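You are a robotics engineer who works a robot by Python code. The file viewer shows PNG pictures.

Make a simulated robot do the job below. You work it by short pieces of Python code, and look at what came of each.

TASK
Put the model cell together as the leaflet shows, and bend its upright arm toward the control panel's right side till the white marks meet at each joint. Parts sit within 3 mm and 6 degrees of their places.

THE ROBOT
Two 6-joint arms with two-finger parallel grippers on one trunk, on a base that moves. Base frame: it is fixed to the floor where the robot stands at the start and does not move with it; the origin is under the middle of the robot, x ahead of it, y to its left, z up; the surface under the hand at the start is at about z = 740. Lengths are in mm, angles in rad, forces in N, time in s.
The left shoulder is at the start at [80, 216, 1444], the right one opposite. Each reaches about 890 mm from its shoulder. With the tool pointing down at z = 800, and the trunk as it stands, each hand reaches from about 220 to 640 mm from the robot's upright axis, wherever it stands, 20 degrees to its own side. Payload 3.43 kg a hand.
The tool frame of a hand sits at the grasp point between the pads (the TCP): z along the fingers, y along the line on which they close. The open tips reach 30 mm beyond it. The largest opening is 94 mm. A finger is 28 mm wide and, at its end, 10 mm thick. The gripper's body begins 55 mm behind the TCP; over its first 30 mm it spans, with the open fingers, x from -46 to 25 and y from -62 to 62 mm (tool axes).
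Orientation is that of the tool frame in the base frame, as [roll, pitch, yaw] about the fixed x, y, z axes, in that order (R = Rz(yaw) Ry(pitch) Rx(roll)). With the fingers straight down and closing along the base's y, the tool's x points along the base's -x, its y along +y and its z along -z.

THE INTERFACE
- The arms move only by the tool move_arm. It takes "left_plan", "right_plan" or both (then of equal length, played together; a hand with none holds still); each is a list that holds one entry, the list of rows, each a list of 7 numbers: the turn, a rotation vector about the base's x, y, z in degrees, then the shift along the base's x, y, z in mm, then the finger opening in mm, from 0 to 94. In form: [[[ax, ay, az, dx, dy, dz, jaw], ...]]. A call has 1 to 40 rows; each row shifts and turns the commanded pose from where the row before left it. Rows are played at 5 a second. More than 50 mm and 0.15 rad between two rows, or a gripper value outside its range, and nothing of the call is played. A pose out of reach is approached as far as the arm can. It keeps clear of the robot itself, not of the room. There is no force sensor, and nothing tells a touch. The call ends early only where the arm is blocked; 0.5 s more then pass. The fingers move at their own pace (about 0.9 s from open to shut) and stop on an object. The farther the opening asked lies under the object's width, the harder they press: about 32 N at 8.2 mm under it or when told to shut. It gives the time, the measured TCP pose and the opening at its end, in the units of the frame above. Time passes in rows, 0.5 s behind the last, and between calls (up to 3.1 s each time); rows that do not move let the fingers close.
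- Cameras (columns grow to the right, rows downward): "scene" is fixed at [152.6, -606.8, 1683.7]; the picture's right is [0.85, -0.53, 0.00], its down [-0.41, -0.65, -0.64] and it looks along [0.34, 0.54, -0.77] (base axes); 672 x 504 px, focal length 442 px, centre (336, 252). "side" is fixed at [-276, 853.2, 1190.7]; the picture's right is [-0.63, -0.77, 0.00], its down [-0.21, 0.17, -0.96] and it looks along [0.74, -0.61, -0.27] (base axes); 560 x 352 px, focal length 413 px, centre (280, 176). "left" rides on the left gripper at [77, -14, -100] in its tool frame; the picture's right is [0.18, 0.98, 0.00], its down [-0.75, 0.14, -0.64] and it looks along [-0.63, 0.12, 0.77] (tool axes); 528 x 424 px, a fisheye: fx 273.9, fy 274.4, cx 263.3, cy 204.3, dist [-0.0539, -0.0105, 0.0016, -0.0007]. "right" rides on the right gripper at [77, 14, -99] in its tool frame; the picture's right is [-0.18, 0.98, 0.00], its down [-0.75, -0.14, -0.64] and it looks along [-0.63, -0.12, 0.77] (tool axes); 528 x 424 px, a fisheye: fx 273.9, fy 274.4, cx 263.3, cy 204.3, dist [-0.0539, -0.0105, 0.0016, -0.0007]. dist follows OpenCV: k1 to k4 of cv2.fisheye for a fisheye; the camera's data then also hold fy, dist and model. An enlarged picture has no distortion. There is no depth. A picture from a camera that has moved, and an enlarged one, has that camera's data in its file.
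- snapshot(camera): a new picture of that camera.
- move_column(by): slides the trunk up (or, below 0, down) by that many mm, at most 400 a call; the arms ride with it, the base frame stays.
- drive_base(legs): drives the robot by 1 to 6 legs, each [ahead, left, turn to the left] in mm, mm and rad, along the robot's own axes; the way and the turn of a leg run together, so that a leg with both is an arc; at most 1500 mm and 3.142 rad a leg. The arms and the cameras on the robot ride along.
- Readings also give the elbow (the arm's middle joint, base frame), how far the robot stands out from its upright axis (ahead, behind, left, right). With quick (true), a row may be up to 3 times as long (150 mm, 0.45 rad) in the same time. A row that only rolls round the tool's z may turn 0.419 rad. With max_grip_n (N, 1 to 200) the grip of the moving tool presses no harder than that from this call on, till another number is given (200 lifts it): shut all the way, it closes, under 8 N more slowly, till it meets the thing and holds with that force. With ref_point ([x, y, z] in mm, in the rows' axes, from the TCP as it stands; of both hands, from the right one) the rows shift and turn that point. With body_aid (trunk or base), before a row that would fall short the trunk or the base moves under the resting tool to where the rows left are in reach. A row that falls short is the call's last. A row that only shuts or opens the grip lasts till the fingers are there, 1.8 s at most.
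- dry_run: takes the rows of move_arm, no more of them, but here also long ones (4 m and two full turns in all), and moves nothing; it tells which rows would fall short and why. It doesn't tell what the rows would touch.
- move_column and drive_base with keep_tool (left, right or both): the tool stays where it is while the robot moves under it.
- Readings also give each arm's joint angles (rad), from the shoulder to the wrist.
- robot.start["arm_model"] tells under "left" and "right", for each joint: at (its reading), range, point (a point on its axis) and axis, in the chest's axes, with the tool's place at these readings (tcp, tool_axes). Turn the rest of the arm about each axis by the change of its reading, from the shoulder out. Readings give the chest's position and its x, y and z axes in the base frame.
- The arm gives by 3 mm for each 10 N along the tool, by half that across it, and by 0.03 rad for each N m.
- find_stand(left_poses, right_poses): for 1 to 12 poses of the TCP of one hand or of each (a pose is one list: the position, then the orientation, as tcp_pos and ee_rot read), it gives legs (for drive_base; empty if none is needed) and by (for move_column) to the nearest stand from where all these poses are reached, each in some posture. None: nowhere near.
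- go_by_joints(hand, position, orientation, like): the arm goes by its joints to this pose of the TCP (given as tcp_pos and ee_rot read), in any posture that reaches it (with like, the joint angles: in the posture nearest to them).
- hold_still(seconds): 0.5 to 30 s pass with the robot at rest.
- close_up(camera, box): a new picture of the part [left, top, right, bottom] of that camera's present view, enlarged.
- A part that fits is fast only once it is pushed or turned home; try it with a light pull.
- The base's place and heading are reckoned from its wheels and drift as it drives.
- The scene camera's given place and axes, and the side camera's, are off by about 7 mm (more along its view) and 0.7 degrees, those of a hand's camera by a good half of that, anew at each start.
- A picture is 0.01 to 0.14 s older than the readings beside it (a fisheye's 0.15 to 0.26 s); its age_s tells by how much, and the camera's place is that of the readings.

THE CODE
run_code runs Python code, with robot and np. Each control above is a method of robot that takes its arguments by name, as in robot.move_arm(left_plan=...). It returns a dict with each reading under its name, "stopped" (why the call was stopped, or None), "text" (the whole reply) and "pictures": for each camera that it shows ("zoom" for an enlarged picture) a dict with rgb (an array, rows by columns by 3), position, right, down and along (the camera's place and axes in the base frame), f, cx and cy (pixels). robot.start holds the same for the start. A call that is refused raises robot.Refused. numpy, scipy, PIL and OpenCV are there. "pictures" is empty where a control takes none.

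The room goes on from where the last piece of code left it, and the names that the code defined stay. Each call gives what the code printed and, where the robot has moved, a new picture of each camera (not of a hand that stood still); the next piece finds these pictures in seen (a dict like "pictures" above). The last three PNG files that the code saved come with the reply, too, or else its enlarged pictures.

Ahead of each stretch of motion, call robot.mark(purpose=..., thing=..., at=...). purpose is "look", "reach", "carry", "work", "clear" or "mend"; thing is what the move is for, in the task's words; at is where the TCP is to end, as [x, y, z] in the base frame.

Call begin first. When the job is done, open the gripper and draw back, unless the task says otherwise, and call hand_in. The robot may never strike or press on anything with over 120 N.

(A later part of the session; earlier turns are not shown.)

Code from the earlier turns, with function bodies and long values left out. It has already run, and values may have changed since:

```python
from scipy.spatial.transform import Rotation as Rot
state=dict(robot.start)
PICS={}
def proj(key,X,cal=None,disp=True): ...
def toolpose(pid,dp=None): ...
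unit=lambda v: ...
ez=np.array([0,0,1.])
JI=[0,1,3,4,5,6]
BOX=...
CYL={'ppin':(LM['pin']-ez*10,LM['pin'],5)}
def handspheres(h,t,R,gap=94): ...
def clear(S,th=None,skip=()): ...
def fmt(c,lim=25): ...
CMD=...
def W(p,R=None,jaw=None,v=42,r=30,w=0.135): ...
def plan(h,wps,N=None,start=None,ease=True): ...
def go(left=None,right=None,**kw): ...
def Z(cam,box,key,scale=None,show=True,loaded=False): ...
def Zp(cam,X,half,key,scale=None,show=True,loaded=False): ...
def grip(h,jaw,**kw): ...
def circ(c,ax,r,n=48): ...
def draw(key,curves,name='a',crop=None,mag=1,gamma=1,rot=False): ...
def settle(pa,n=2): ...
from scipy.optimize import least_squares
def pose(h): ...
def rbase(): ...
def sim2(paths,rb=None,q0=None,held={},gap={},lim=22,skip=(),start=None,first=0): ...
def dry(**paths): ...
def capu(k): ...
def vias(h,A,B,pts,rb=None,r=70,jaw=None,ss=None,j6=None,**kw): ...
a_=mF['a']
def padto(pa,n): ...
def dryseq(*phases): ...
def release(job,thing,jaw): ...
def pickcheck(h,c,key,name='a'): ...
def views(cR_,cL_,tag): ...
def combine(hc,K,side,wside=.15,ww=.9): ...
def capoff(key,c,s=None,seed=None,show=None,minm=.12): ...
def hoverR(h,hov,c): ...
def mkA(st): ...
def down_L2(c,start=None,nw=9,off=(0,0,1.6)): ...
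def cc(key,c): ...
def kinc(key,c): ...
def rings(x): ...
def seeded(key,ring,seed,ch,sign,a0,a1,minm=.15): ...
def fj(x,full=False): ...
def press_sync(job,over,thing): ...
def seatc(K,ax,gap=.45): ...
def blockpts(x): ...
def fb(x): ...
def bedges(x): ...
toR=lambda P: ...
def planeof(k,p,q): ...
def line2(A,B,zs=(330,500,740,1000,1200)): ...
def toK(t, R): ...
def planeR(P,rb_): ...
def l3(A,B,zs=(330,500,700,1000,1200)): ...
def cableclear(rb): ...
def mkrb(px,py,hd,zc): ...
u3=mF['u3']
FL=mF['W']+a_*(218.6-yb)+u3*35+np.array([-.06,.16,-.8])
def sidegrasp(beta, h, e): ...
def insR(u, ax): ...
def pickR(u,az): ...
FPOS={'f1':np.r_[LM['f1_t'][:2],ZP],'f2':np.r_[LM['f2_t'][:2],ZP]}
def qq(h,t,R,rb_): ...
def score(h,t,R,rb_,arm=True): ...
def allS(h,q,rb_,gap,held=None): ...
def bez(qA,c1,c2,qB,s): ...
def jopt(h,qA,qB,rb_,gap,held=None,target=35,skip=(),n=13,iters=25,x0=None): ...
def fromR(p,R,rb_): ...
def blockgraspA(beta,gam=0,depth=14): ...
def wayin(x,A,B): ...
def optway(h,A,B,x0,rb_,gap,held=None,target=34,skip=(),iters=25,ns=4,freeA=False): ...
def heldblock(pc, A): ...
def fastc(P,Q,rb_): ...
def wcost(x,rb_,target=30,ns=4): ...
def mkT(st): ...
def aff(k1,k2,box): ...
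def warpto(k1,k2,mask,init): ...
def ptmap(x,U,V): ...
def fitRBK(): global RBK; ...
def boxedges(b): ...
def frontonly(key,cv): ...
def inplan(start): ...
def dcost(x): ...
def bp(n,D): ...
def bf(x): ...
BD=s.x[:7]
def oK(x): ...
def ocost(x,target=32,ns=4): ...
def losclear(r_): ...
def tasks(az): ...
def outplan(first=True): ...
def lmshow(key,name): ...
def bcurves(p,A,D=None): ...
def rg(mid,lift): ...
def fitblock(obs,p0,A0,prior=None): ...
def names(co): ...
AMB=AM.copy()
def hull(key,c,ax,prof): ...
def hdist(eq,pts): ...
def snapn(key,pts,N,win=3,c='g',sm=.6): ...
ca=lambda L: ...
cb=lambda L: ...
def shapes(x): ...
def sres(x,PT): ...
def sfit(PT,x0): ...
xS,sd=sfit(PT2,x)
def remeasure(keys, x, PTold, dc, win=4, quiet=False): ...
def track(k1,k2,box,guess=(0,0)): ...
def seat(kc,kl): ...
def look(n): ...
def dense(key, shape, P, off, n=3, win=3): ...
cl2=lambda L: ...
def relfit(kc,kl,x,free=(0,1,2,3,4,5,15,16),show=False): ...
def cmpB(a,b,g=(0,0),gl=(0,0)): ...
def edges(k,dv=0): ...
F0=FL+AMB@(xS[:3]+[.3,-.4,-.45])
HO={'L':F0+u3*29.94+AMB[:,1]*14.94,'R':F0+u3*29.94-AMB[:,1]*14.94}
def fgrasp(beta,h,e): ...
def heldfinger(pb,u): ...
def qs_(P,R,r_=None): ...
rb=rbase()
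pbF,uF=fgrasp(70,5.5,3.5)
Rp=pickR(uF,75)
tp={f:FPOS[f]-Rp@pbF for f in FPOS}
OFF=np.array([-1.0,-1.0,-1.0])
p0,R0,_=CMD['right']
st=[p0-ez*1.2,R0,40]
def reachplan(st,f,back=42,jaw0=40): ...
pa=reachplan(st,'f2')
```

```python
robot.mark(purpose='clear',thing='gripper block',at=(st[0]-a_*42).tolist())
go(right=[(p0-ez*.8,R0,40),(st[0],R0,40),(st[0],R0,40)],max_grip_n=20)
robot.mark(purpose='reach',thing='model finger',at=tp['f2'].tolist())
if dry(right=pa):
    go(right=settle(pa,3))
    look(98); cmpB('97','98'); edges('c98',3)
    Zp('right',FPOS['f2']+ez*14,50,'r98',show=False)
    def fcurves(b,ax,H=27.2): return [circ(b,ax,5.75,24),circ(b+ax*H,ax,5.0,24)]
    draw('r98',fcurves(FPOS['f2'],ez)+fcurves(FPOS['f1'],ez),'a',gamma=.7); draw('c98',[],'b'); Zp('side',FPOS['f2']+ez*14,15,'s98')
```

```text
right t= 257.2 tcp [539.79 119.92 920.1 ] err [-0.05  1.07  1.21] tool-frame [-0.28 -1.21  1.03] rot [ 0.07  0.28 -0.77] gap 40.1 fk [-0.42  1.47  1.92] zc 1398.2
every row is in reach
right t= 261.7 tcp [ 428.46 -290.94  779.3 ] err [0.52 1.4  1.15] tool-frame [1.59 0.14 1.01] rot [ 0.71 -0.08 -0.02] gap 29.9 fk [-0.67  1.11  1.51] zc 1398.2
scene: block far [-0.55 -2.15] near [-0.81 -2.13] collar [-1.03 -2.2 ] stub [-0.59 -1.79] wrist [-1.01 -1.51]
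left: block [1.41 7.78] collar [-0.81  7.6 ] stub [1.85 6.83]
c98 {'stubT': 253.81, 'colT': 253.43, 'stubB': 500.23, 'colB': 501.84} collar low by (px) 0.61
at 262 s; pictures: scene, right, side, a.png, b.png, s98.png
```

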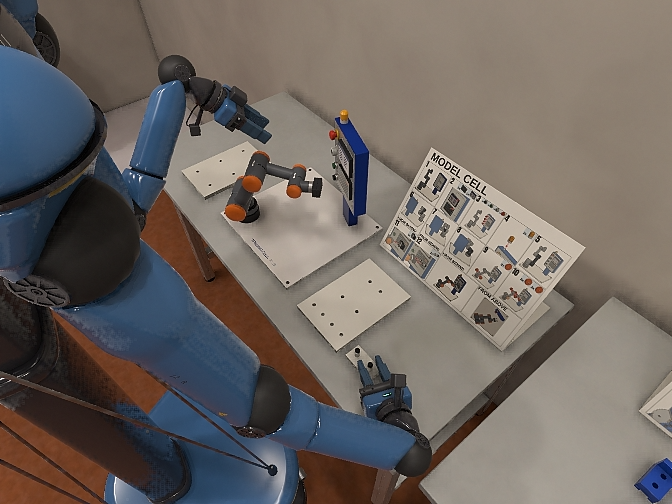

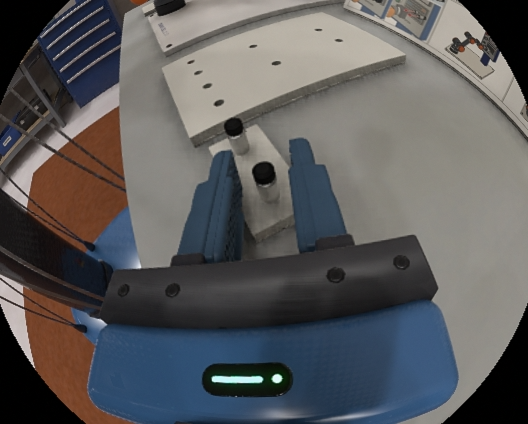

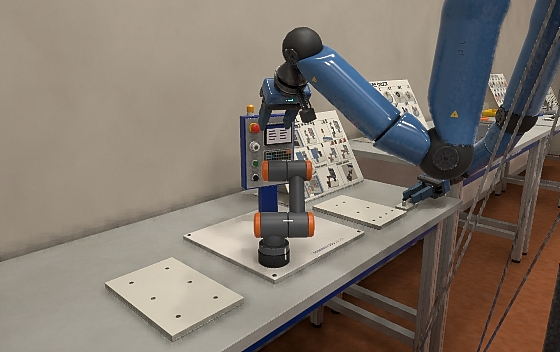

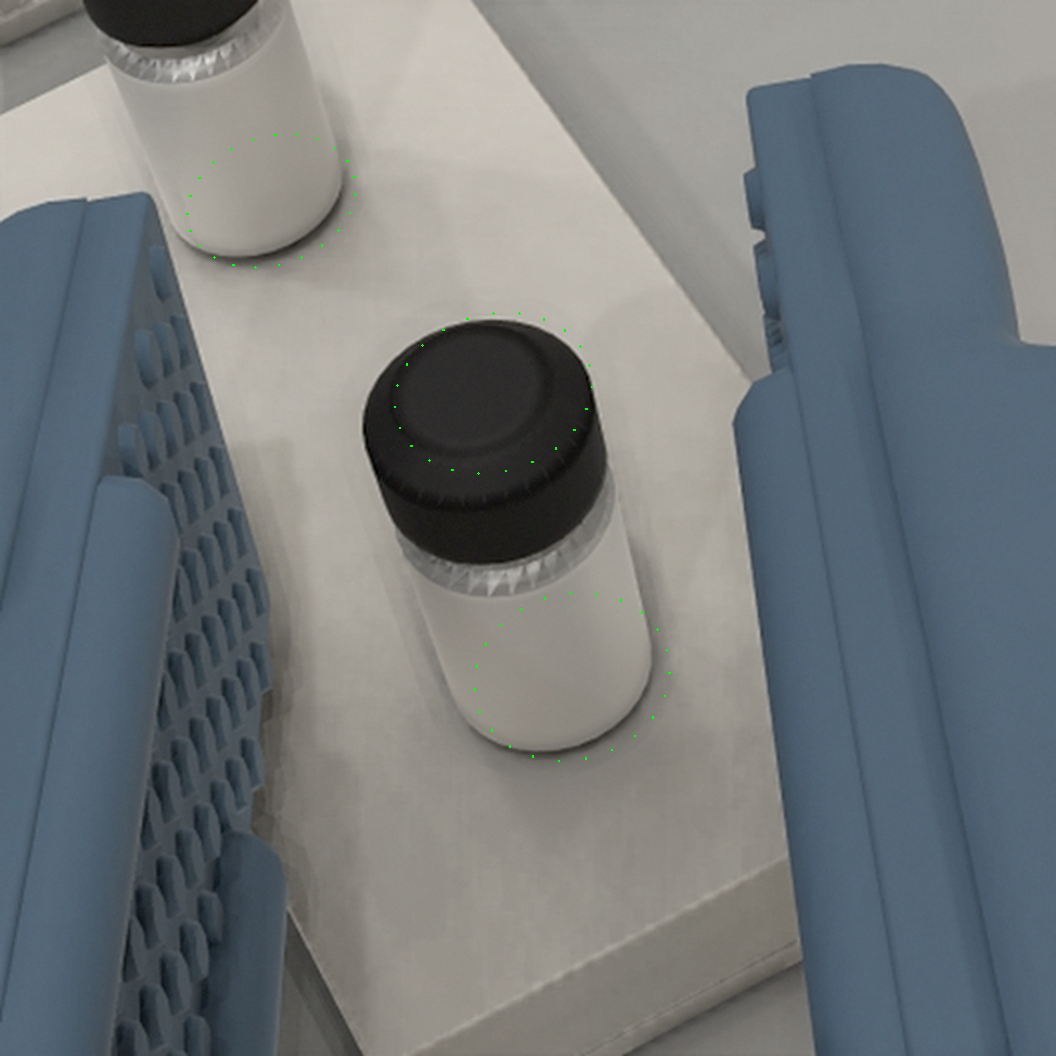

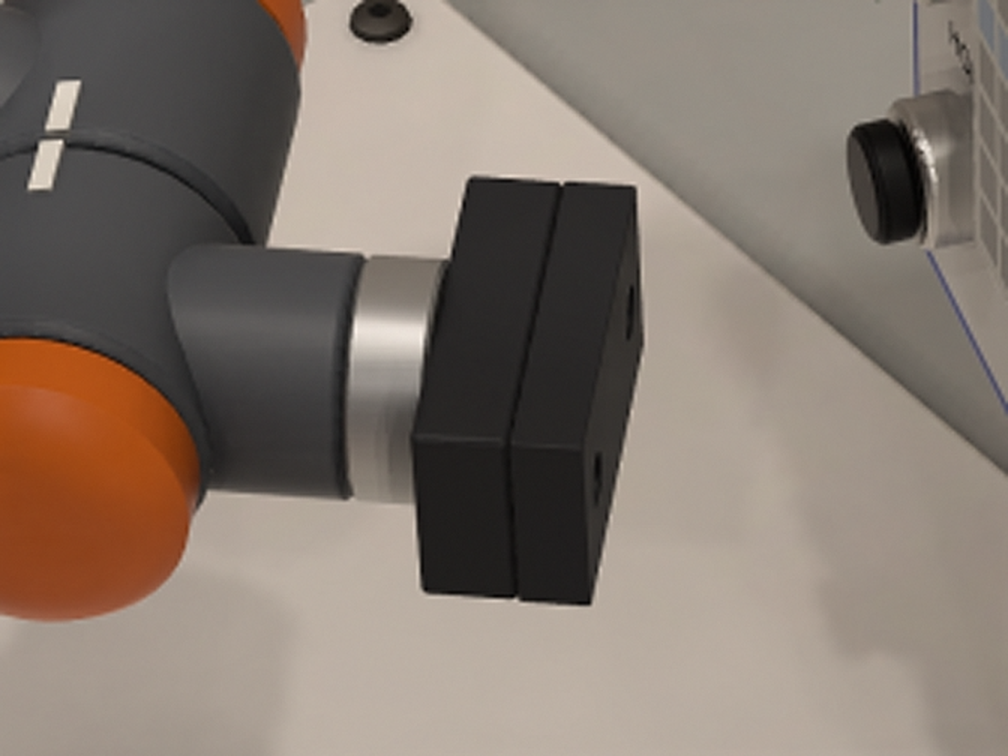

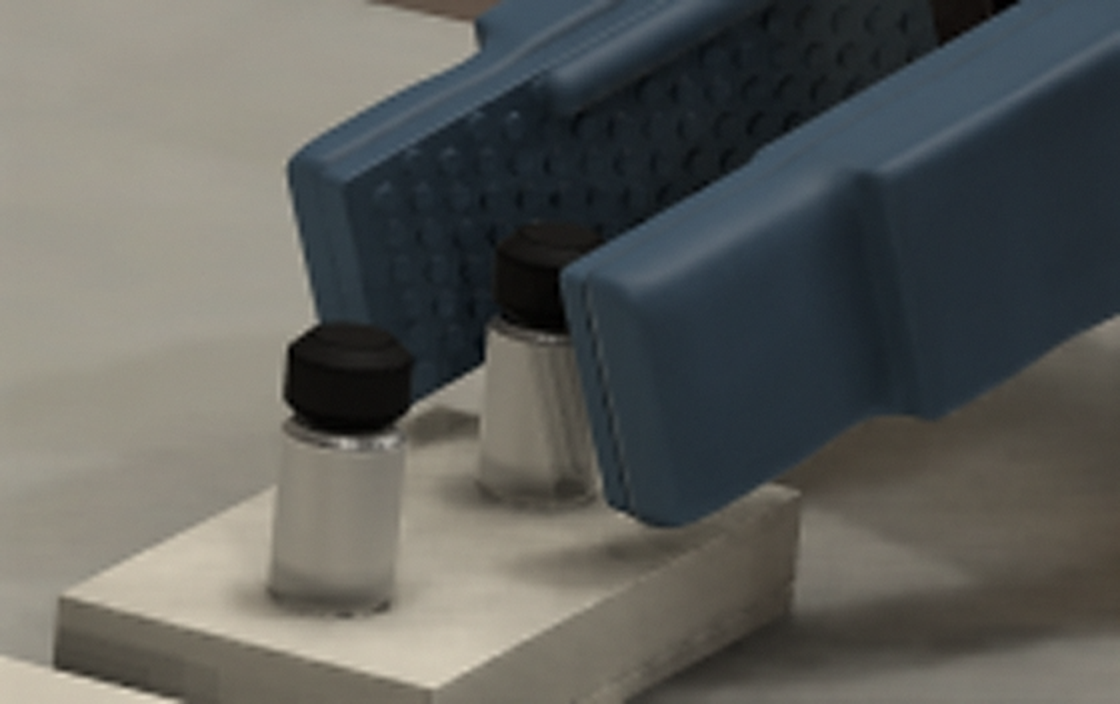

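```python
Zp('scene',(FPOS['f1']+FPOS['f2'])/2+ez*12,24,'c98f',show=False); draw('c98f',fcurves(FPOS['f1'],ez),'a')
PF={('r98','body'):np.array([(412,575),(435,640),(462,705),(500,741),(550,751),(610,730),(645,690),(648,630),(632,560)],float),
    ('r98','tip'):np.array([(390,520),(368,450),(368,395),(405,350),(460,324),(520,322),(570,350),(595,400),(604,450)],float)}
def fshape(b,ax,g):
    r,r2,H,c1,c2=g[:5]
    return {'body':(b,ax,[(0,r-c1),(c1,r),(17.5,r)]),'tip':(b,ax,[(20,r2),(H-c2,r2),(H,r2-c2*1.1)]),'peg':(b,ax,[(0,g[5]),(-g[6]+.7,g[5]),(-g[6],g[5]-.7)])}
G0=np.array([5.75,5.9,27.2,.6,2.0,3.0,8.0]); GS=np.array([.1,.2,.4,.2,.4,.2,1.])
def f(x):
    sh=fshape(FPOS['f2']+x[:3],ez,G0+x[3:10]); return np.r_[np.concatenate([hdist(hull(k[0],*sh[k[1]]),P)[0] for k,P in PF.items()]),x[2]/1,x[3:10]/GS]
s=least_squares(f,np.zeros(10),loss='soft_l1'); print(s.x,s.fun.round(1))
t,R=toolpose(PICS['r98']['pid']); print('in tool',R.T@(FPOS['f2']+s.x[:3]-t),'wanted',pbF,R.T@ez)
```

```text
[-0.93  0.81  0.09  0.15  0.02 -0.08  0.09  0.08  0.    0.  ] [ 0.1 -0.1 -3.4 -2.  -0.1  0.2  1.1  1.   0.9  3.4 -0.   2.   0.1 -0.4  0.2 -1.9  0.1 -2.   0.1  1.5  0.1 -0.2  0.4  0.2  0.   0. ]
in tool [-19.19   0.    26.4 ] wanted [-18.67   0.    26.09] [ 0.94 -0.   -0.33]
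at 262 s; pictures: a.png
```

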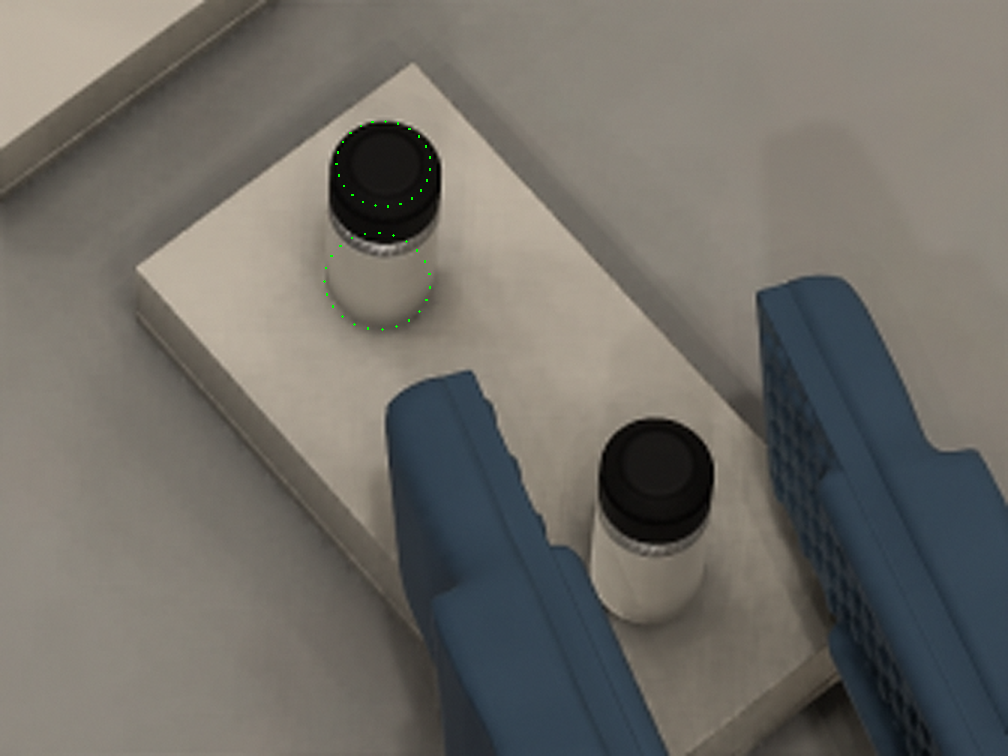

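```python
pbF=R.T@(FPOS['f2']+s.x[:3]-t); uF=-R.T@ez; uF[1]=0; uF=unit(uF); HF=heldfinger(pbF,uF); RiF=insR(uF,-u3); GF=G0+s.x[3:10]
HO={k:v+ez*.3 for k,v in HO.items()}
OFFI=-np.array([.5,1.5,1.7])
def carryF(hole,so=13):
    A=(CMD['right'][0]+ez*16,CMD['right'][1]); ti=HO[hole]-RiF@pbF; P1=ti+u3*(so+2)-a_*55-ez*3+OFFI
    return ti,plan('right',[W(A[0]-ez*5,jaw=0,v=7,r=3),W(A[0]+ez*18,v=20,r=20)]+vias('right',(A[0]+ez*18,A[1]),(P1,RiF),[(478,-110,885)],r=90)+[W(P1,RiF,r=30),W(ti+u3*so+OFFI,v=18)])
CYL.pop('f2',None); ti,pa=carryF('L')
q=sim2({'right':pa},held={'right':HF},gap={'right':11.8},lim=40,first=2)
for P,Q,j in pa: print(P,j,qs_(P,Q),fmt(clear(np.r_[handspheres('right',P,Q,11.8),np.c_[HF[:,:3]@Q.T+P,HF[:,3],np.full(len(HF),6)]]),22))
```

```text
right: rows 20 ikerr 0.0 jm 0.29 dq 0.17 |j6| 0.94 q [-0.41  0.52  0.56  1.97 -0.94  2.51] | mblock:5(held) kbm:10(finger) f1:15(held) panel:19(finger) ftray:21(held) mpin:25(held) mcollar:26(held) table:32(held) scm:33(finger) stub:34(held)
   arms apart (183, 19)
[ 427.94 -292.35  784.57] 0 [ 0.62  0.19  0.84  1.09 -1.67  0.94] ftray:-3(held) table:7(held) f1:22(finger)
[ 427.94 -292.35  792.15] 0 [ 0.62  0.17  0.89  1.09 -1.69  0.98] ftray:4(held) table:15(held)
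[ 428.67 -289.68  808.84] 0 [ 0.61  0.13  1.01  1.11 -1.72  1.05] ftray:21(held)
[ 434.29 -269.23  821.39] 0 [ 0.56  0.1   1.08  1.16 -1.7   1.18] f1:15(held)
[ 443.68 -235.01  835.06] 0 [ 0.46  0.07  1.14  1.23 -1.65  1.35] 
[ 453.61 -198.83  849.51] 0 [ 0.36  0.04  1.2   1.31 -1.58  1.52] 
[ 463.76 -163.01  863.24] 0 [ 0.26  0.02  1.24  1.38 -1.49  1.68] 
[ 473.89 -130.24  874.24] 0 [ 0.16  0.02  1.25  1.44 -1.4   1.83] 
[ 483.69 -100.79  882.82] 0 [ 0.07  0.03  1.25  1.49 -1.33  1.97] 
[493.24 -73.84 889.62] 0 [-0.    0.06  1.23  1.54 -1.26  2.09] 
[502.57 -48.85 895.02] 0 [-0.07  0.09  1.2   1.58 -1.2   2.21] 
[511.73 -25.46 899.29] 0 [-0.13  0.12  1.16  1.62 -1.14  2.32] 
[520.82  -2.67 903.15] 0 [-0.19  0.16  1.11  1.67 -1.09  2.42] 
[529.92  20.11 907.  ] 0 [-0.24  0.2   1.05  1.72 -1.05  2.51] 
[538.9   42.59 910.79] 0 [-0.29  0.25  0.99  1.77 -1.    2.6 ] 
[547.89  62.36 913.77] 0 [-0.33  0.29  0.92  1.82 -0.97  2.65] 
[556.37  77.59 915.55] 0 [-0.36  0.34  0.84  1.86 -0.95  2.65] mblock:9(held)
[565.83  91.94 916.75] 0 [-0.38  0.4   0.76  1.9  -0.94  2.61] mblock:6(held) kbm:21(finger)
[575.77 105.96 917.68] 0 [-0.4   0.47  0.64  1.94 -0.94  2.55] mblock:6(held) kbm:14(finger)
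[581.12 113.49 918.19] 0 [-0.41  0.52  0.56  1.97 -0.94  2.51] mblock:5(held) kbm:10(finger) panel:19(finger)
at 262 s; pictures: none, as the robot has not moved
```

```python
robot.mark(purpose='reach',thing='model finger',at=CMD['right'][0].tolist())
grip('right',0,max_grip_n=28); g=state['right_finger_gap']; assert 9<g<14,g
robot.mark(purpose='carry',thing='model finger',at=ti.tolist())
if dry(right=pa):
    go(right=settle(pa,3)); print(state['right_joint angles'])
    def lookF(n,hole):
        Zp('scene',HO[hole]+u3*6,24,f'c{n}',show=False); Z('left',[180,45,250,115],f'l{n}',show=False); PICS[f'l{n}']['pid']=PICS['l86']['pid']
        t,R=pose('right'); Zp('right',t+R@pbF,45,f'r{n}',show=False)
    lookF(99,'L'); t,R=toolpose(PICS['r99']['pid']); bF,aF=t+R@pbF,-R@uF; print('rel',AMB.T@(bF-HO['L']),AMB.T@aF)
    cv=fcurves(bF,aF)+[circ(bF-aF*8,aF,3,16)]+[circ(HO[h],u3,3.3,16) for h in HO]
    draw('c99',cv,'a',gamma=.7); draw('l99',cv,'b',gamma=.7); draw('r99',cv,'c',gamma=.5)
```

```text
right t= 262.9 tcp [ 428.76 -291.04  779.1 ] err [0.82 1.3  0.95] tool-frame [1.39 0.45 1.05] rot [ 0.78 -0.02  0.02] gap 10.7 fk [-0.29  1.55  1.66] zc 1398.3
every row is in reach
right t= 267.6 tcp [581.26 116.21 920.4 ] err [0.14 2.72 2.21] tool-frame [-0.69 -2.22  2.62] rot [ 0.35  0.24 -0.69] gap 10.7 fk [0.09 1.68 2.27] zc 1398.2
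[-0.417, 0.503, 0.0, 0.59, 1.977, -0.923, 2.527]
rel [-0.69  0.97 12.31] [ 0.01 -0.01  1.  ]
at 268 s; pictures: scene, right, side, a.png, b.png, c.png
```

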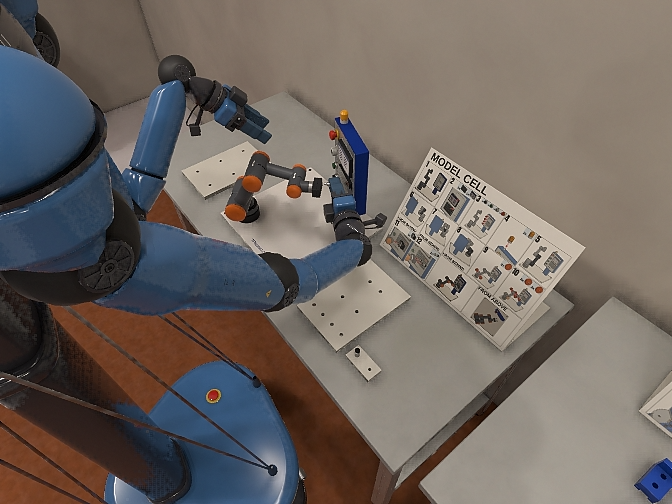

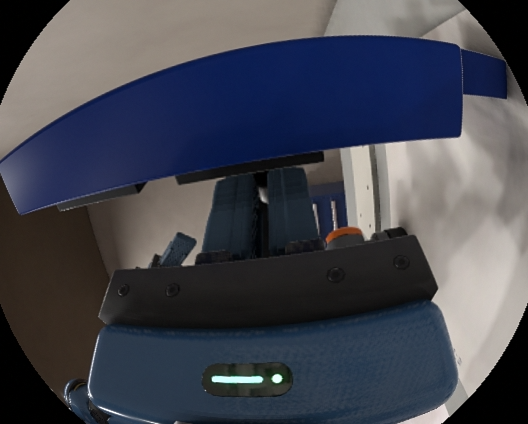

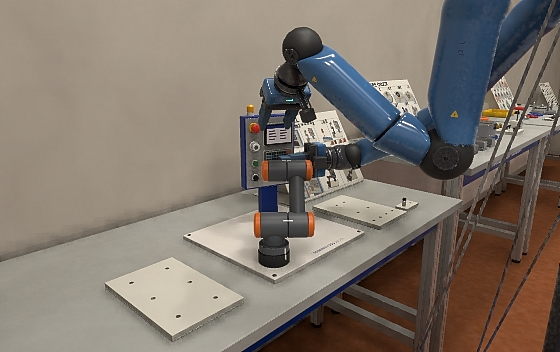

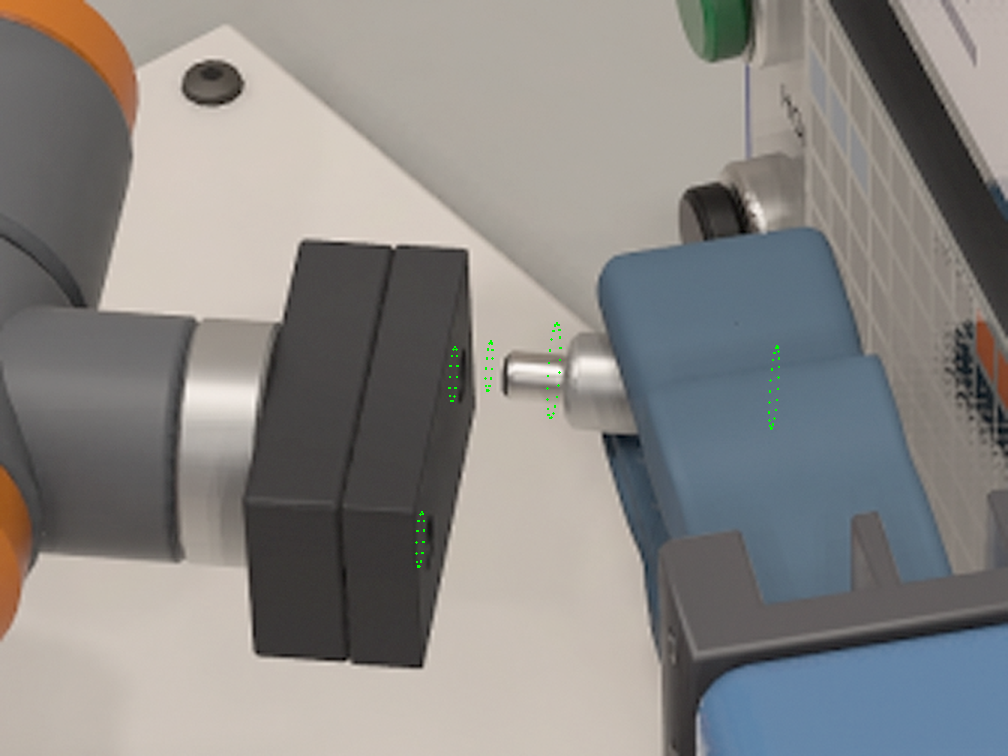

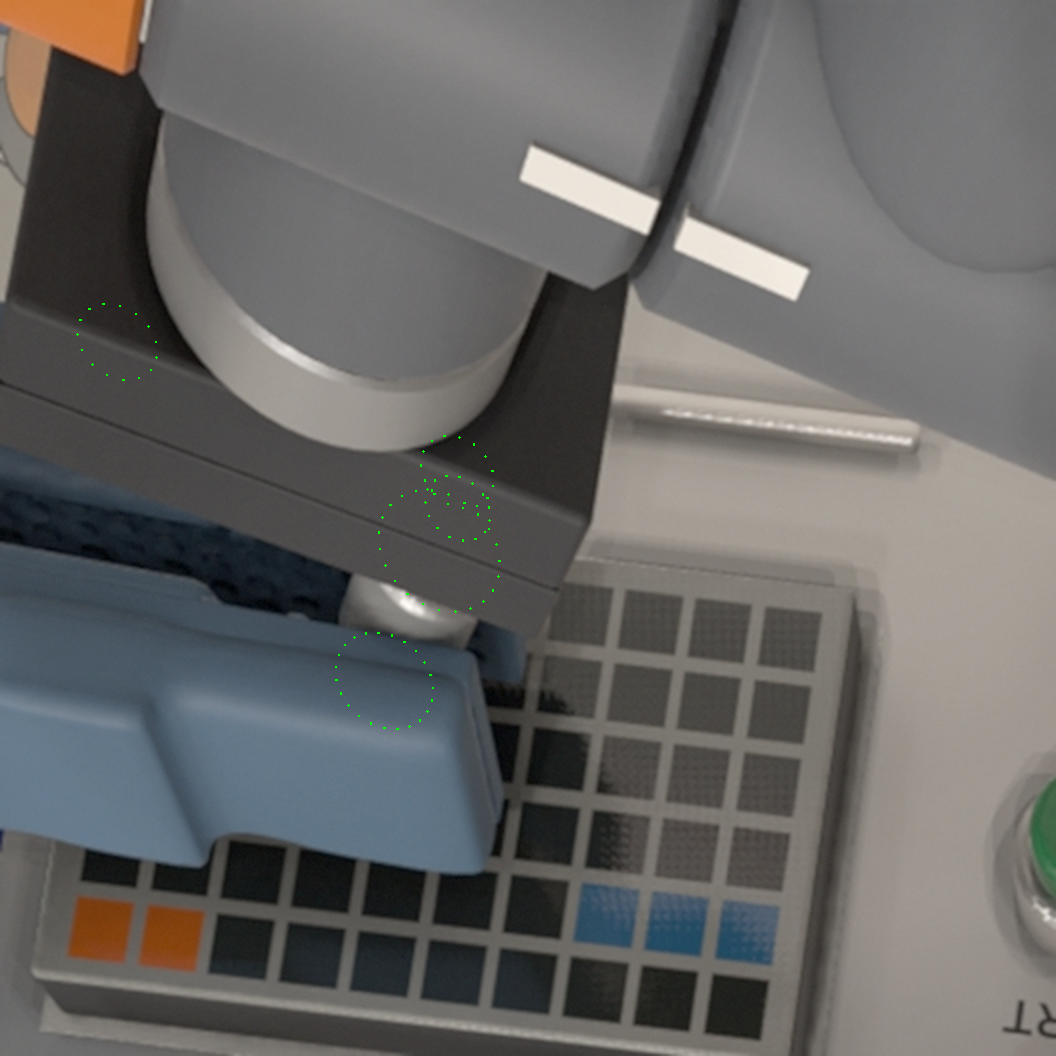

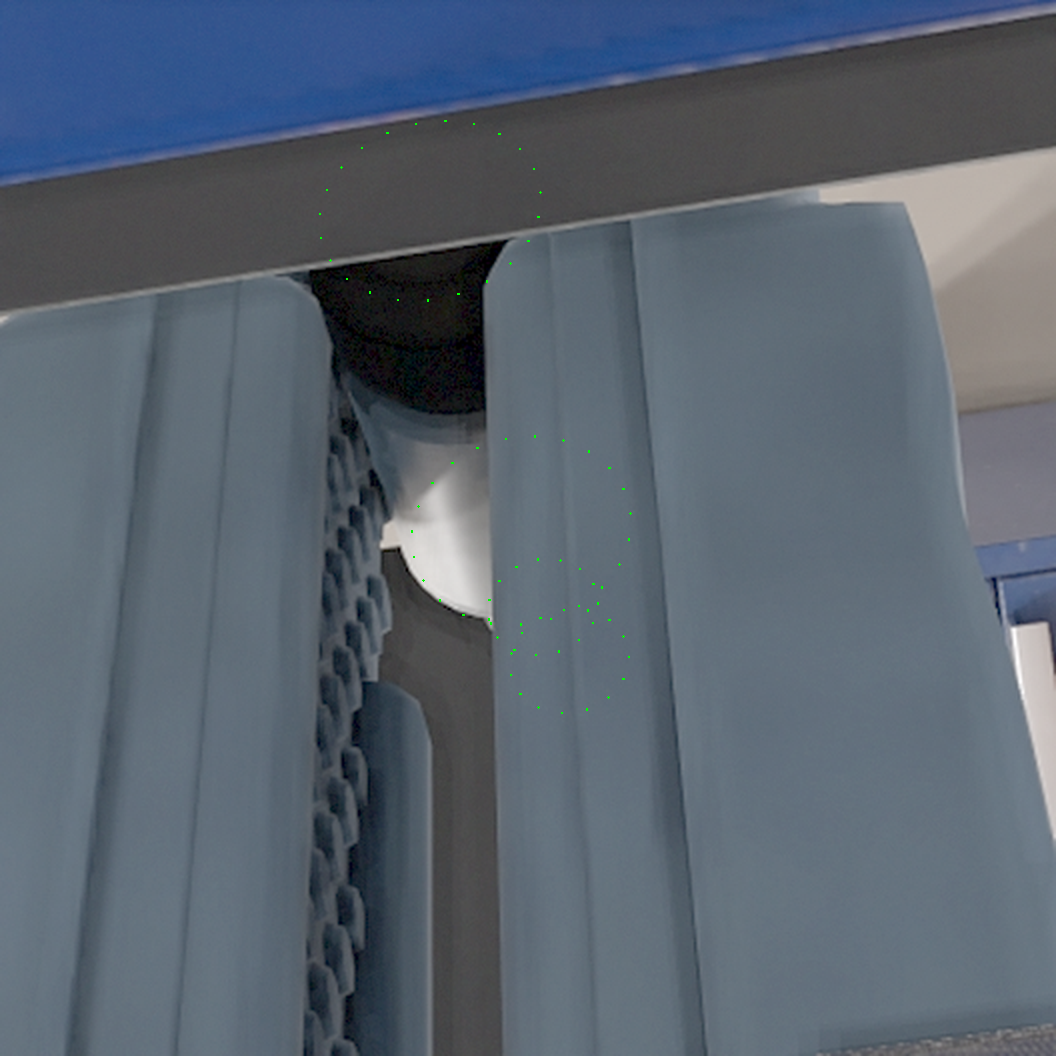

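```python
Z('left',[200,70,232,102],'l99z',show=False); PICS['l99z']['pid']=PICS['l86']['pid']
draw('c99',[],'a',crop=(400,230,680,510),mag=3.8,gamma=.55); draw('l99z',[],'b',gamma=.6); draw('c99',[],'c',crop=(220,220,520,690),mag=2.3,gamma=.45)
```

```text
at 268 s; pictures: a.png, b.png, c.png
```

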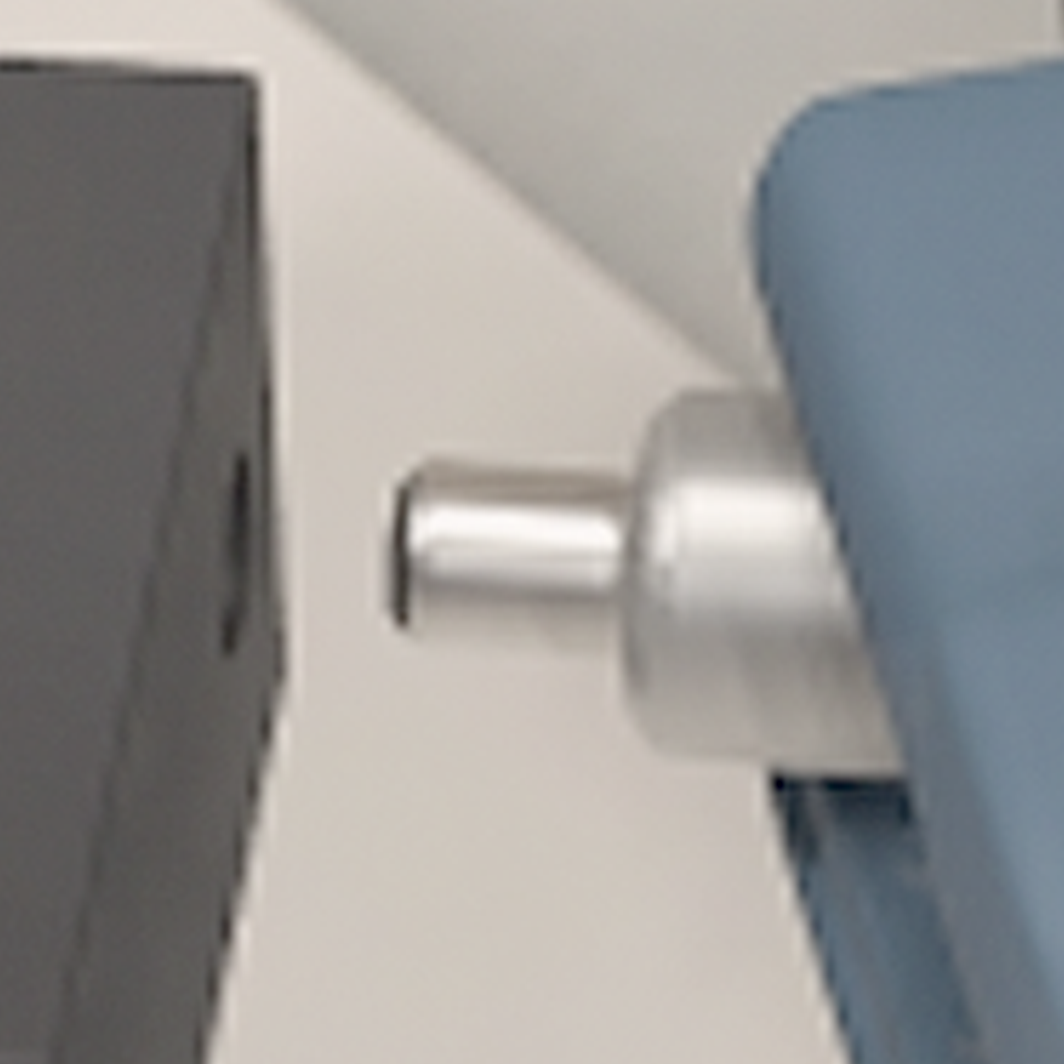

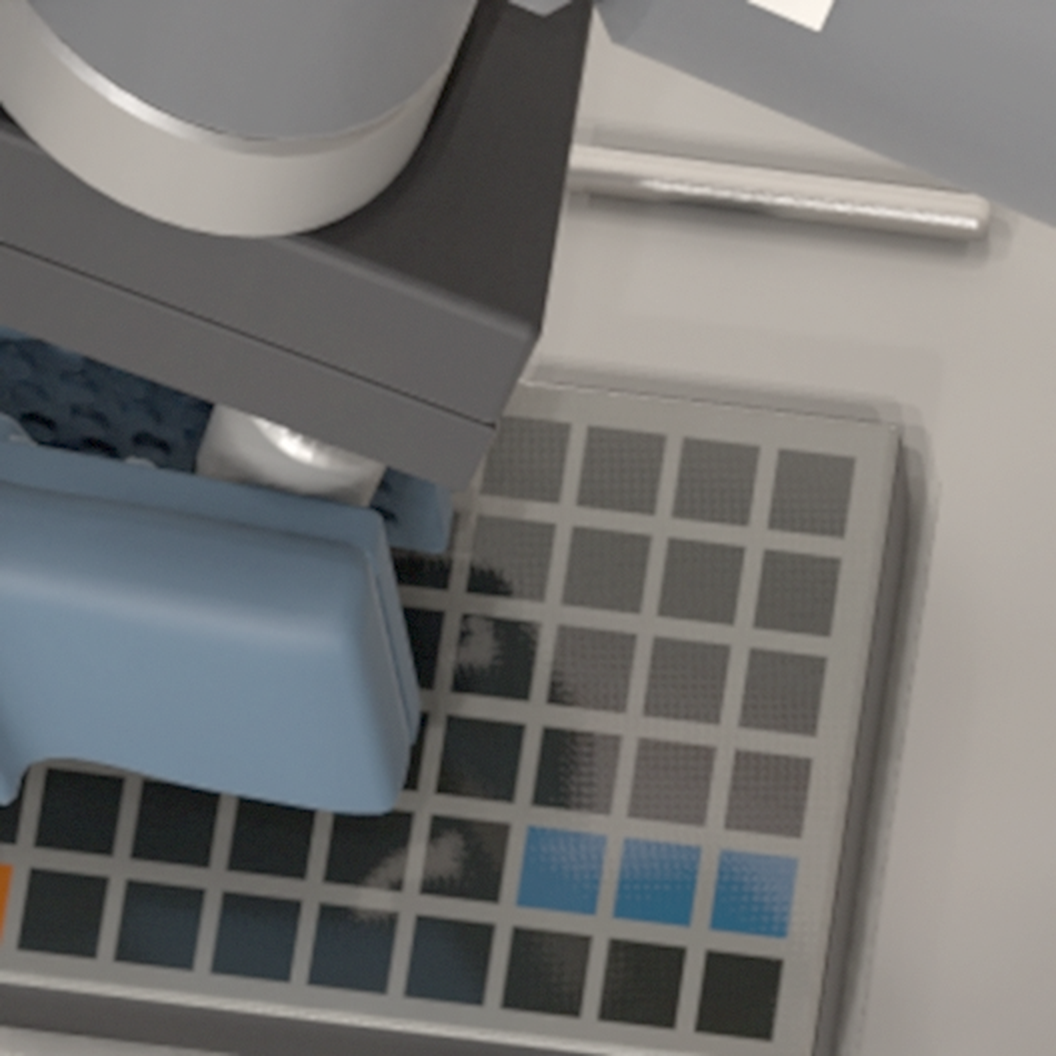

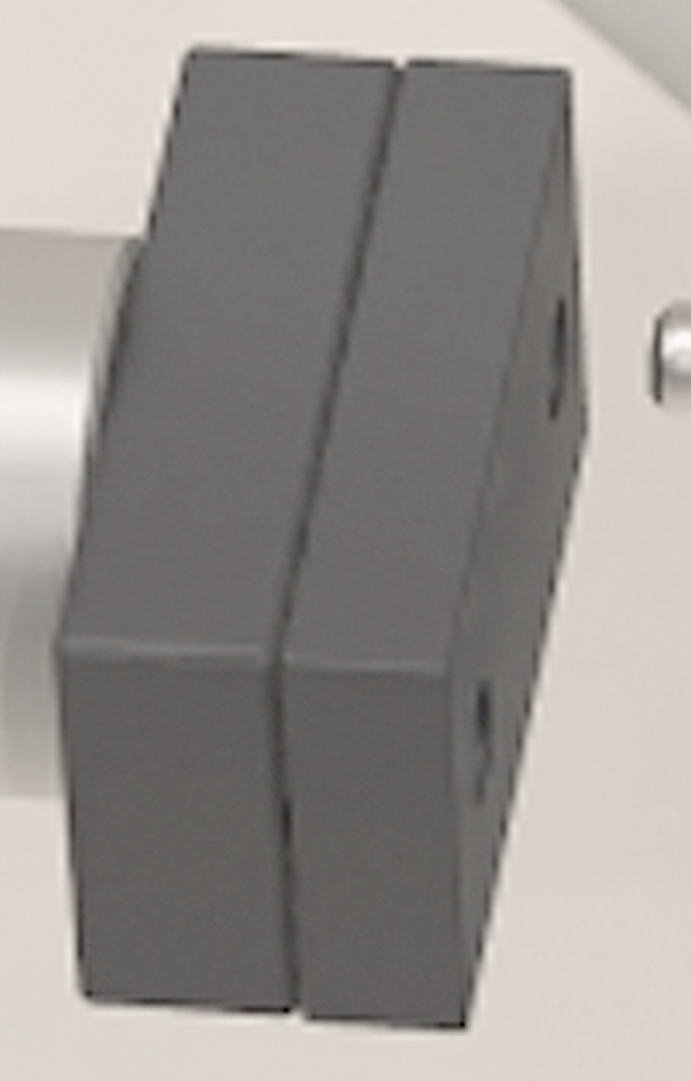

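```python
from scipy.spatial import ConvexHull
cA=lambda L:np.array(L,float)/3.8+[400,230]; cC=lambda L:np.array(L,float)/2.3+[220,220]
OBSF={'pts':{'c99':{n:cC(v) for n,v in dict(bNL=(187,44),tNL=(571,68),tFL=(589,432),tFR=(467,1031),bFR=(82,1001),bNR=(54,645),tNR=(448,670),hL=(556,357),hR=(485,738)).items()}},
 'sil':{('c99','peg'):cA([(470,461),(540,465),(600,470),(392,500),(389,560),(392,610),(480,646),(600,652)]),
        ('c99','body'):cA([(720,390),(770,392),(632,470),(620,560),(621,660),(635,735),(700,755),(800,773),(890,778)]),
        ('l99z','body'):np.array([(213,408),(205,435),(197,465),(386,470),(378,490),(370,506)],float),
        ('l99z','blk'):np.array([(590,10),(570,160),(549,290),(530,355),(505,410),(20,336),(120,371),(200,398),(300,436),(400,472)],float),
        ('l99z','col'):np.array([(10,118),(70,176),(150,218),(240,236),(320,226),(385,185),(425,130)],float),
        ('r99','body'):np.array([(404,555),(420,580),(450,603),(483,617),(385,490)],float),
        ('r99','blk'):np.array([(385,549),(397,547)],float)}}
def fmodel(x,hole):
    A=Rot.from_rotvec(x[3:6]).as_matrix()@AMB; F=F0+AMB@x[:3]; h=F+A@bp('h'+hole,BD); b=h+A@x[6:9]; ax=unit(A@np.r_[x[9:11],1]); return A,F,b,ax
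def silres(k,n,P,x,hole):
    A,F,b,ax=fmodel(x,hole); o={'l':x[11:14],'r':x[14:17]}.get(k[0],0)
    if n=='blk': eq=ConvexHull(proj(k,np.array([F+o+A@bp(a+b_+c_,BD) for a in'tb' for b_ in'NF' for c_ in'LR']))).equations
    elif n=='col': eq=hull(k,F+o,A[:,2],[(0,14.5),(.5,15.02),(9.5,15.02)])
    else: c_,a2,pr=fshape(b+o,ax,x[17:24])[n]; eq=hull(k,c_,a2,pr)
    return hdist(eq,P)
def ffit(O,hole,x0,axp,gp,gs,verbose=True):
    def f(x):
        A,F,b,ax=fmodel(x,hole); r=[]
        for k,o in O['pts'].items():
            for n,uv in o.items(): r+=list((proj(k,F+A@bp(n,BD))[0]-uv)/1.2)
        for (k,n),P in O['sil'].items(): r+=list(silres(k,n,P,x,hole)[0]/(.7 if k[0]=='c' else 1.5))
        return np.r_[r,x[:3]/1.5,x[3:6]/.007,(x[9:11]-axp)/.012,x[11:17]/1.5,(x[17:24]-gp)/gs]
    s=least_squares(f,x0,loss='soft_l1',x_scale=np.r_[1,1,1,.01,.01,.01,1,1,1,.01,.01,np.ones(13)]); sd=np.sqrt(np.diag(np.linalg.pinv(s.jac.T@s.jac))); x=s.x
    print('base rel',x[6:9],'+-',sd[6:9],'tilt deg',np.degrees(x[9:11]),'peg tip',x[6:8]-x[9:11]*x[23],'block',x[:3],np.degrees(x[3:6]))
    if verbose: print('geom',x[17:24],'cams',x[11:17]); print({k:silres(*k,P,x,hole)[0].round(1) for k,P in O['sil'].items()},s.fun[:18].round(1))
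    return x
x0=np.r_[np.zeros(6),0,0,13.5,.01,-.01,np.zeros(6),GF]; GS2=np.array([.1,.2,.4,.4,.4,.2,1.])
xF=ffit(OBSF,'L',x0,(AMB.T@aF)[:2],GF,GS2)
O2={'pts':OBSF['pts'],'sil':{k:snapn(k[0],P,silres(*k,P,xF,'L')[1],2.5) for k,P in OBSF['sil'].items()}}
xF=ffit(O2,'L',xF,(AMB.T@aF)[:2],GF,GS2)
```

```text
base rel [ 0.11  0.61 12.97] +- [0.19 0.17 0.13] tilt deg [ 1.56 -0.51] peg tip [-0.1   0.68] block [-0.36 -0.35  1.14] [-0.42 -0.4  -0.24]
geom [ 5.96  5.92 27.12  0.87  2.08  2.93  7.87] cams [-4.67  3.74  2.53  0.1  -0.31  0.25]
{('c99', 'peg'): array([-0.2,  0.3,  0.3,  0.8, -0.1, -0.6,  0.1, -1. ]), ('c99', 'body'): array([-1.1, -0.5,  0.2,  0.5, -0.9, -0.3, -1.2,  1.3,  0.5]), ('l99z', 'body'): array([ 1.8, -0.5, -0.1, -0.3,  1.2,  1. ]), ('l99z', 'blk'): array([-2.1,  0.9, -0.2, -0.8,  0.1,  3.8,  2.6,  0.6,  2.2,  1.9]), ('l99z', 'col'): array([-4.3, -1.1, -1.8, -2.4, -0.7, -1.2,  2.1]), ('r99', 'body'): array([ 1.3, -0.1, -0.8,  2. , -1. ]), ('r99', 'blk'): array([0.3, 0.4])} [ 0.3  1.4 -0.8 -0.7  1.4 -1.2  1.  -0.1  1.1  0.9 -0.7  0.7 -1.8 -0.5  0.9  0.4 -1.8 -0.3]
base rel [ 0.02  0.42 12.98] +- [0.2  0.18 0.14] tilt deg [ 1.67 -0.22] peg tip [-0.21  0.45] block [-0.37 -0.38  1.18] [-0.44 -0.48 -0.25]
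geom [ 5.95  5.92 27.12  0.99  2.08  2.87  7.89] cams [-3.62  3.24  1.75  0.18 -0.4   0.1 ]
{('c99', 'peg'): array([-0. ,  0. ,  0.5,  0.2, -0. , -0.2, -0.7,  0. ]), ('c99', 'body'): array([-0.9, -0.1, -0.1,  1.2, -0.6, -1. ,  0.1,  1.5,  0. ]), ('l99z', 'body'): array([ 0.5, -0.5, -0.4, -0.1,  0.6,  0.5]), ('l99z', 'blk'): array([-0.4,  0. , -0.3,  0.3, -0.5,  6.8,  2. ,  1.6,  3.2,  1.8]), ('l99z', 'col'): array([-4.1, -1.9, -2.3, -2.3, -1.2, -0.8,  0.3]), ('r99', 'body'): array([ 0.3,  0.3,  0.1,  1.4, -1.1]), ('r99', 'blk'): array([0.7, 0.7])} [ 0.4  1.4 -0.7 -0.8  1.7 -1.3  1.3 -0.1  1.4  1.  -0.6  0.8 -1.8 -0.5  1.1  0.3 -1.6 -0.3]
at 268 s; pictures: none, as the robot has not moved
```

```python
p0,R0,_=CMD['right']; lat=AMB@[.1,-.55,0]; pS=p0+lat-u3*13.0
robot.mark(purpose='work',thing='model finger',at=pS.tolist())
go(right=[(p0+lat-u3*2.2,R0,0),(p0+lat-u3*4.6,R0,0),(p0+lat-u3*6.7,R0,0),(p0+lat-u3*6.7,R0,0),(p0+lat-u3*6.7,R0,0)])
lookF(100,'L')
def cmpF(a,b,g,fb=(560,320,612,440),hb=(600,225,760,330)):
    bl=track('c'+a,'c'+b,(235,230,440,680)); h=track('c'+a,'c'+b,hb,g); f_=track('c'+a,'c'+b,fb,g); print('block',bl,'hand',h,'part',f_,'part travel mm',(f_-bl)[0]/8.15,'across px',(f_-bl)[1]-(f_-bl)[0]*.064)
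cmpF('99','100',(-54,-3)); draw('c100',[],'a',gamma=.7); draw('l100',[],'b',gamma=.7)
```

```text
right t= 268.8 tcp [575.88 119.25 918.6 ] err [0.42 2.12 0.55] tool-frame [-0.25 -0.55  2.15] rot [ 0.39  0.35 -0.81] gap 10.7 fk [0.12 1.5  2.42] zc 1398.3
block [-0.01  0.36] hand [-0.85 -2.4 ] part [-48.67   5.17] part travel mm -5.971072144303585 across px 7.932428100585938
at 269 s; pictures: scene, right, side, a.png, b.png
```

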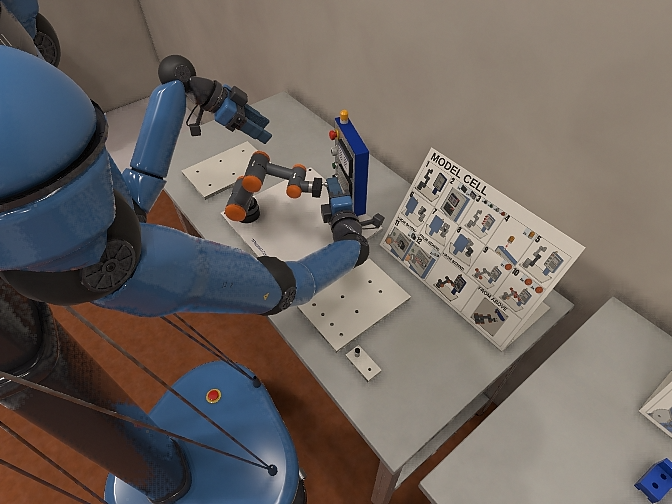

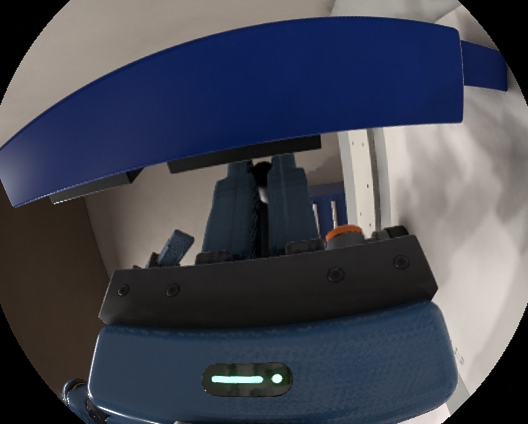

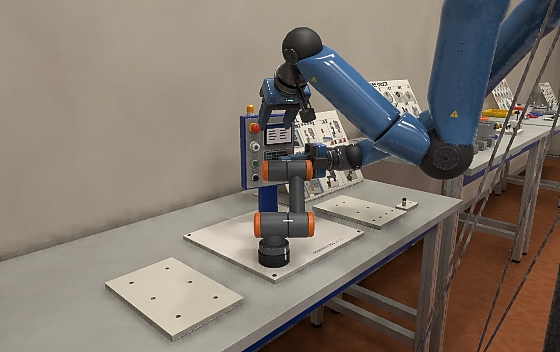

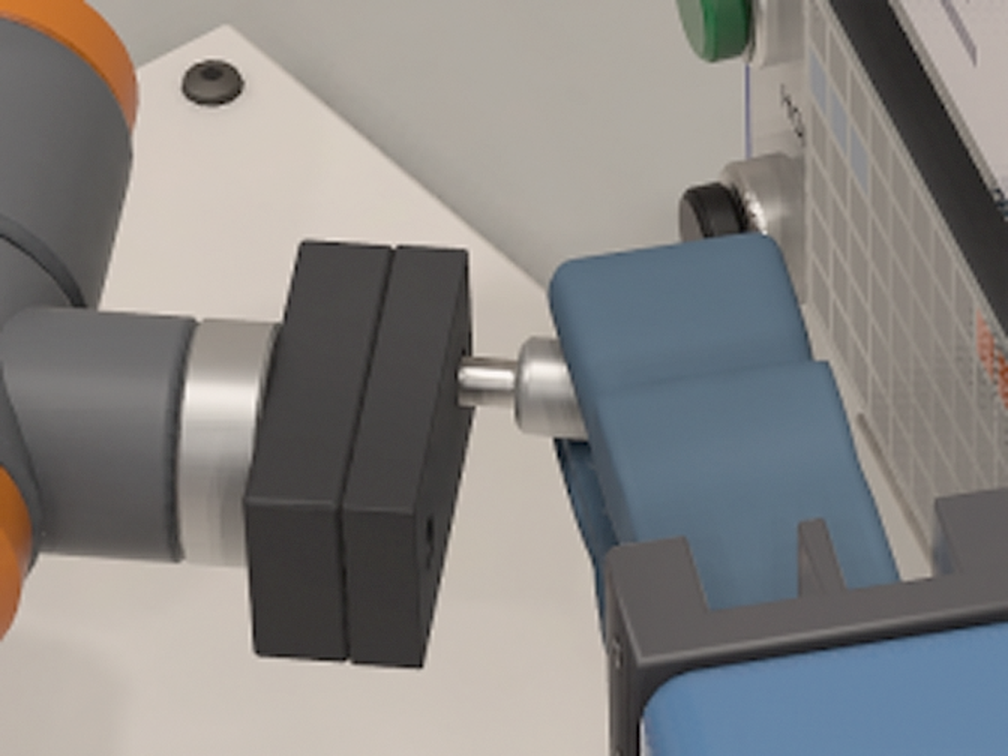

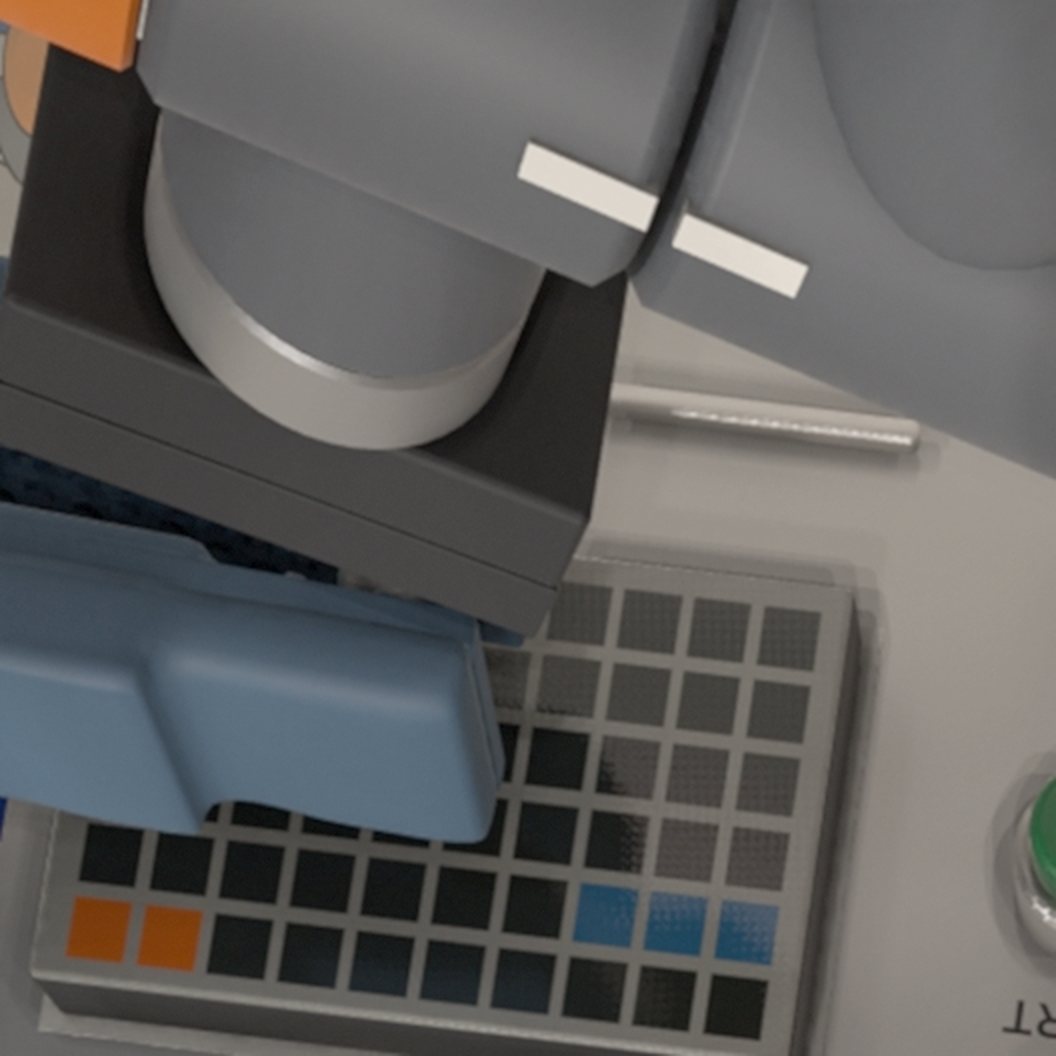

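```python
def jac(k,P): return np.stack([proj(k,P+AMB[:,i])[0]-proj(k,P)[0] for i in range(3)],1)
def step3(a,b,gc,gl,fb,lb,Pl,hole='L'):
    bl=track('c'+a,'c'+b,(235,230,440,680)); f_=track('c'+a,'c'+b,fb,gc); ll=track('l'+a,'l'+b,(440,450,600,560)); hl=track('l'+a,'l'+b,lb,gl)
    J=np.r_[jac('c'+a,HO[hole]+u3*10),jac('l'+a,Pl)]; y=np.r_[f_-bl,hl-ll]; d=np.linalg.lstsq(J,y,rcond=None)[0]; print('step',d,'res',J@d-y,'block px',bl,ll); return d
Pl=HO['L']+u3*28+ez*14
d=step3('99','100',(-49,5),(2,-33),(560,320,612,440),(120,660,460,840),Pl); print('base now',xF[6:9]+d,'tip',xF[6:8]-xF[9:11]*8+d[:2])
draw('c100',[],'a',crop=(400,280,620,480),mag=4.5,gamma=.5)
```

```text
step [ 0.3  -1.36 -5.91] res [-0.52  1.42  0.49  0.99] block px [-0.01  0.36] [-1.64 -1.68]
base now [ 0.33 -0.93  7.07] tip [ 0.1 -0.9]
at 269 s; pictures: a.png
```

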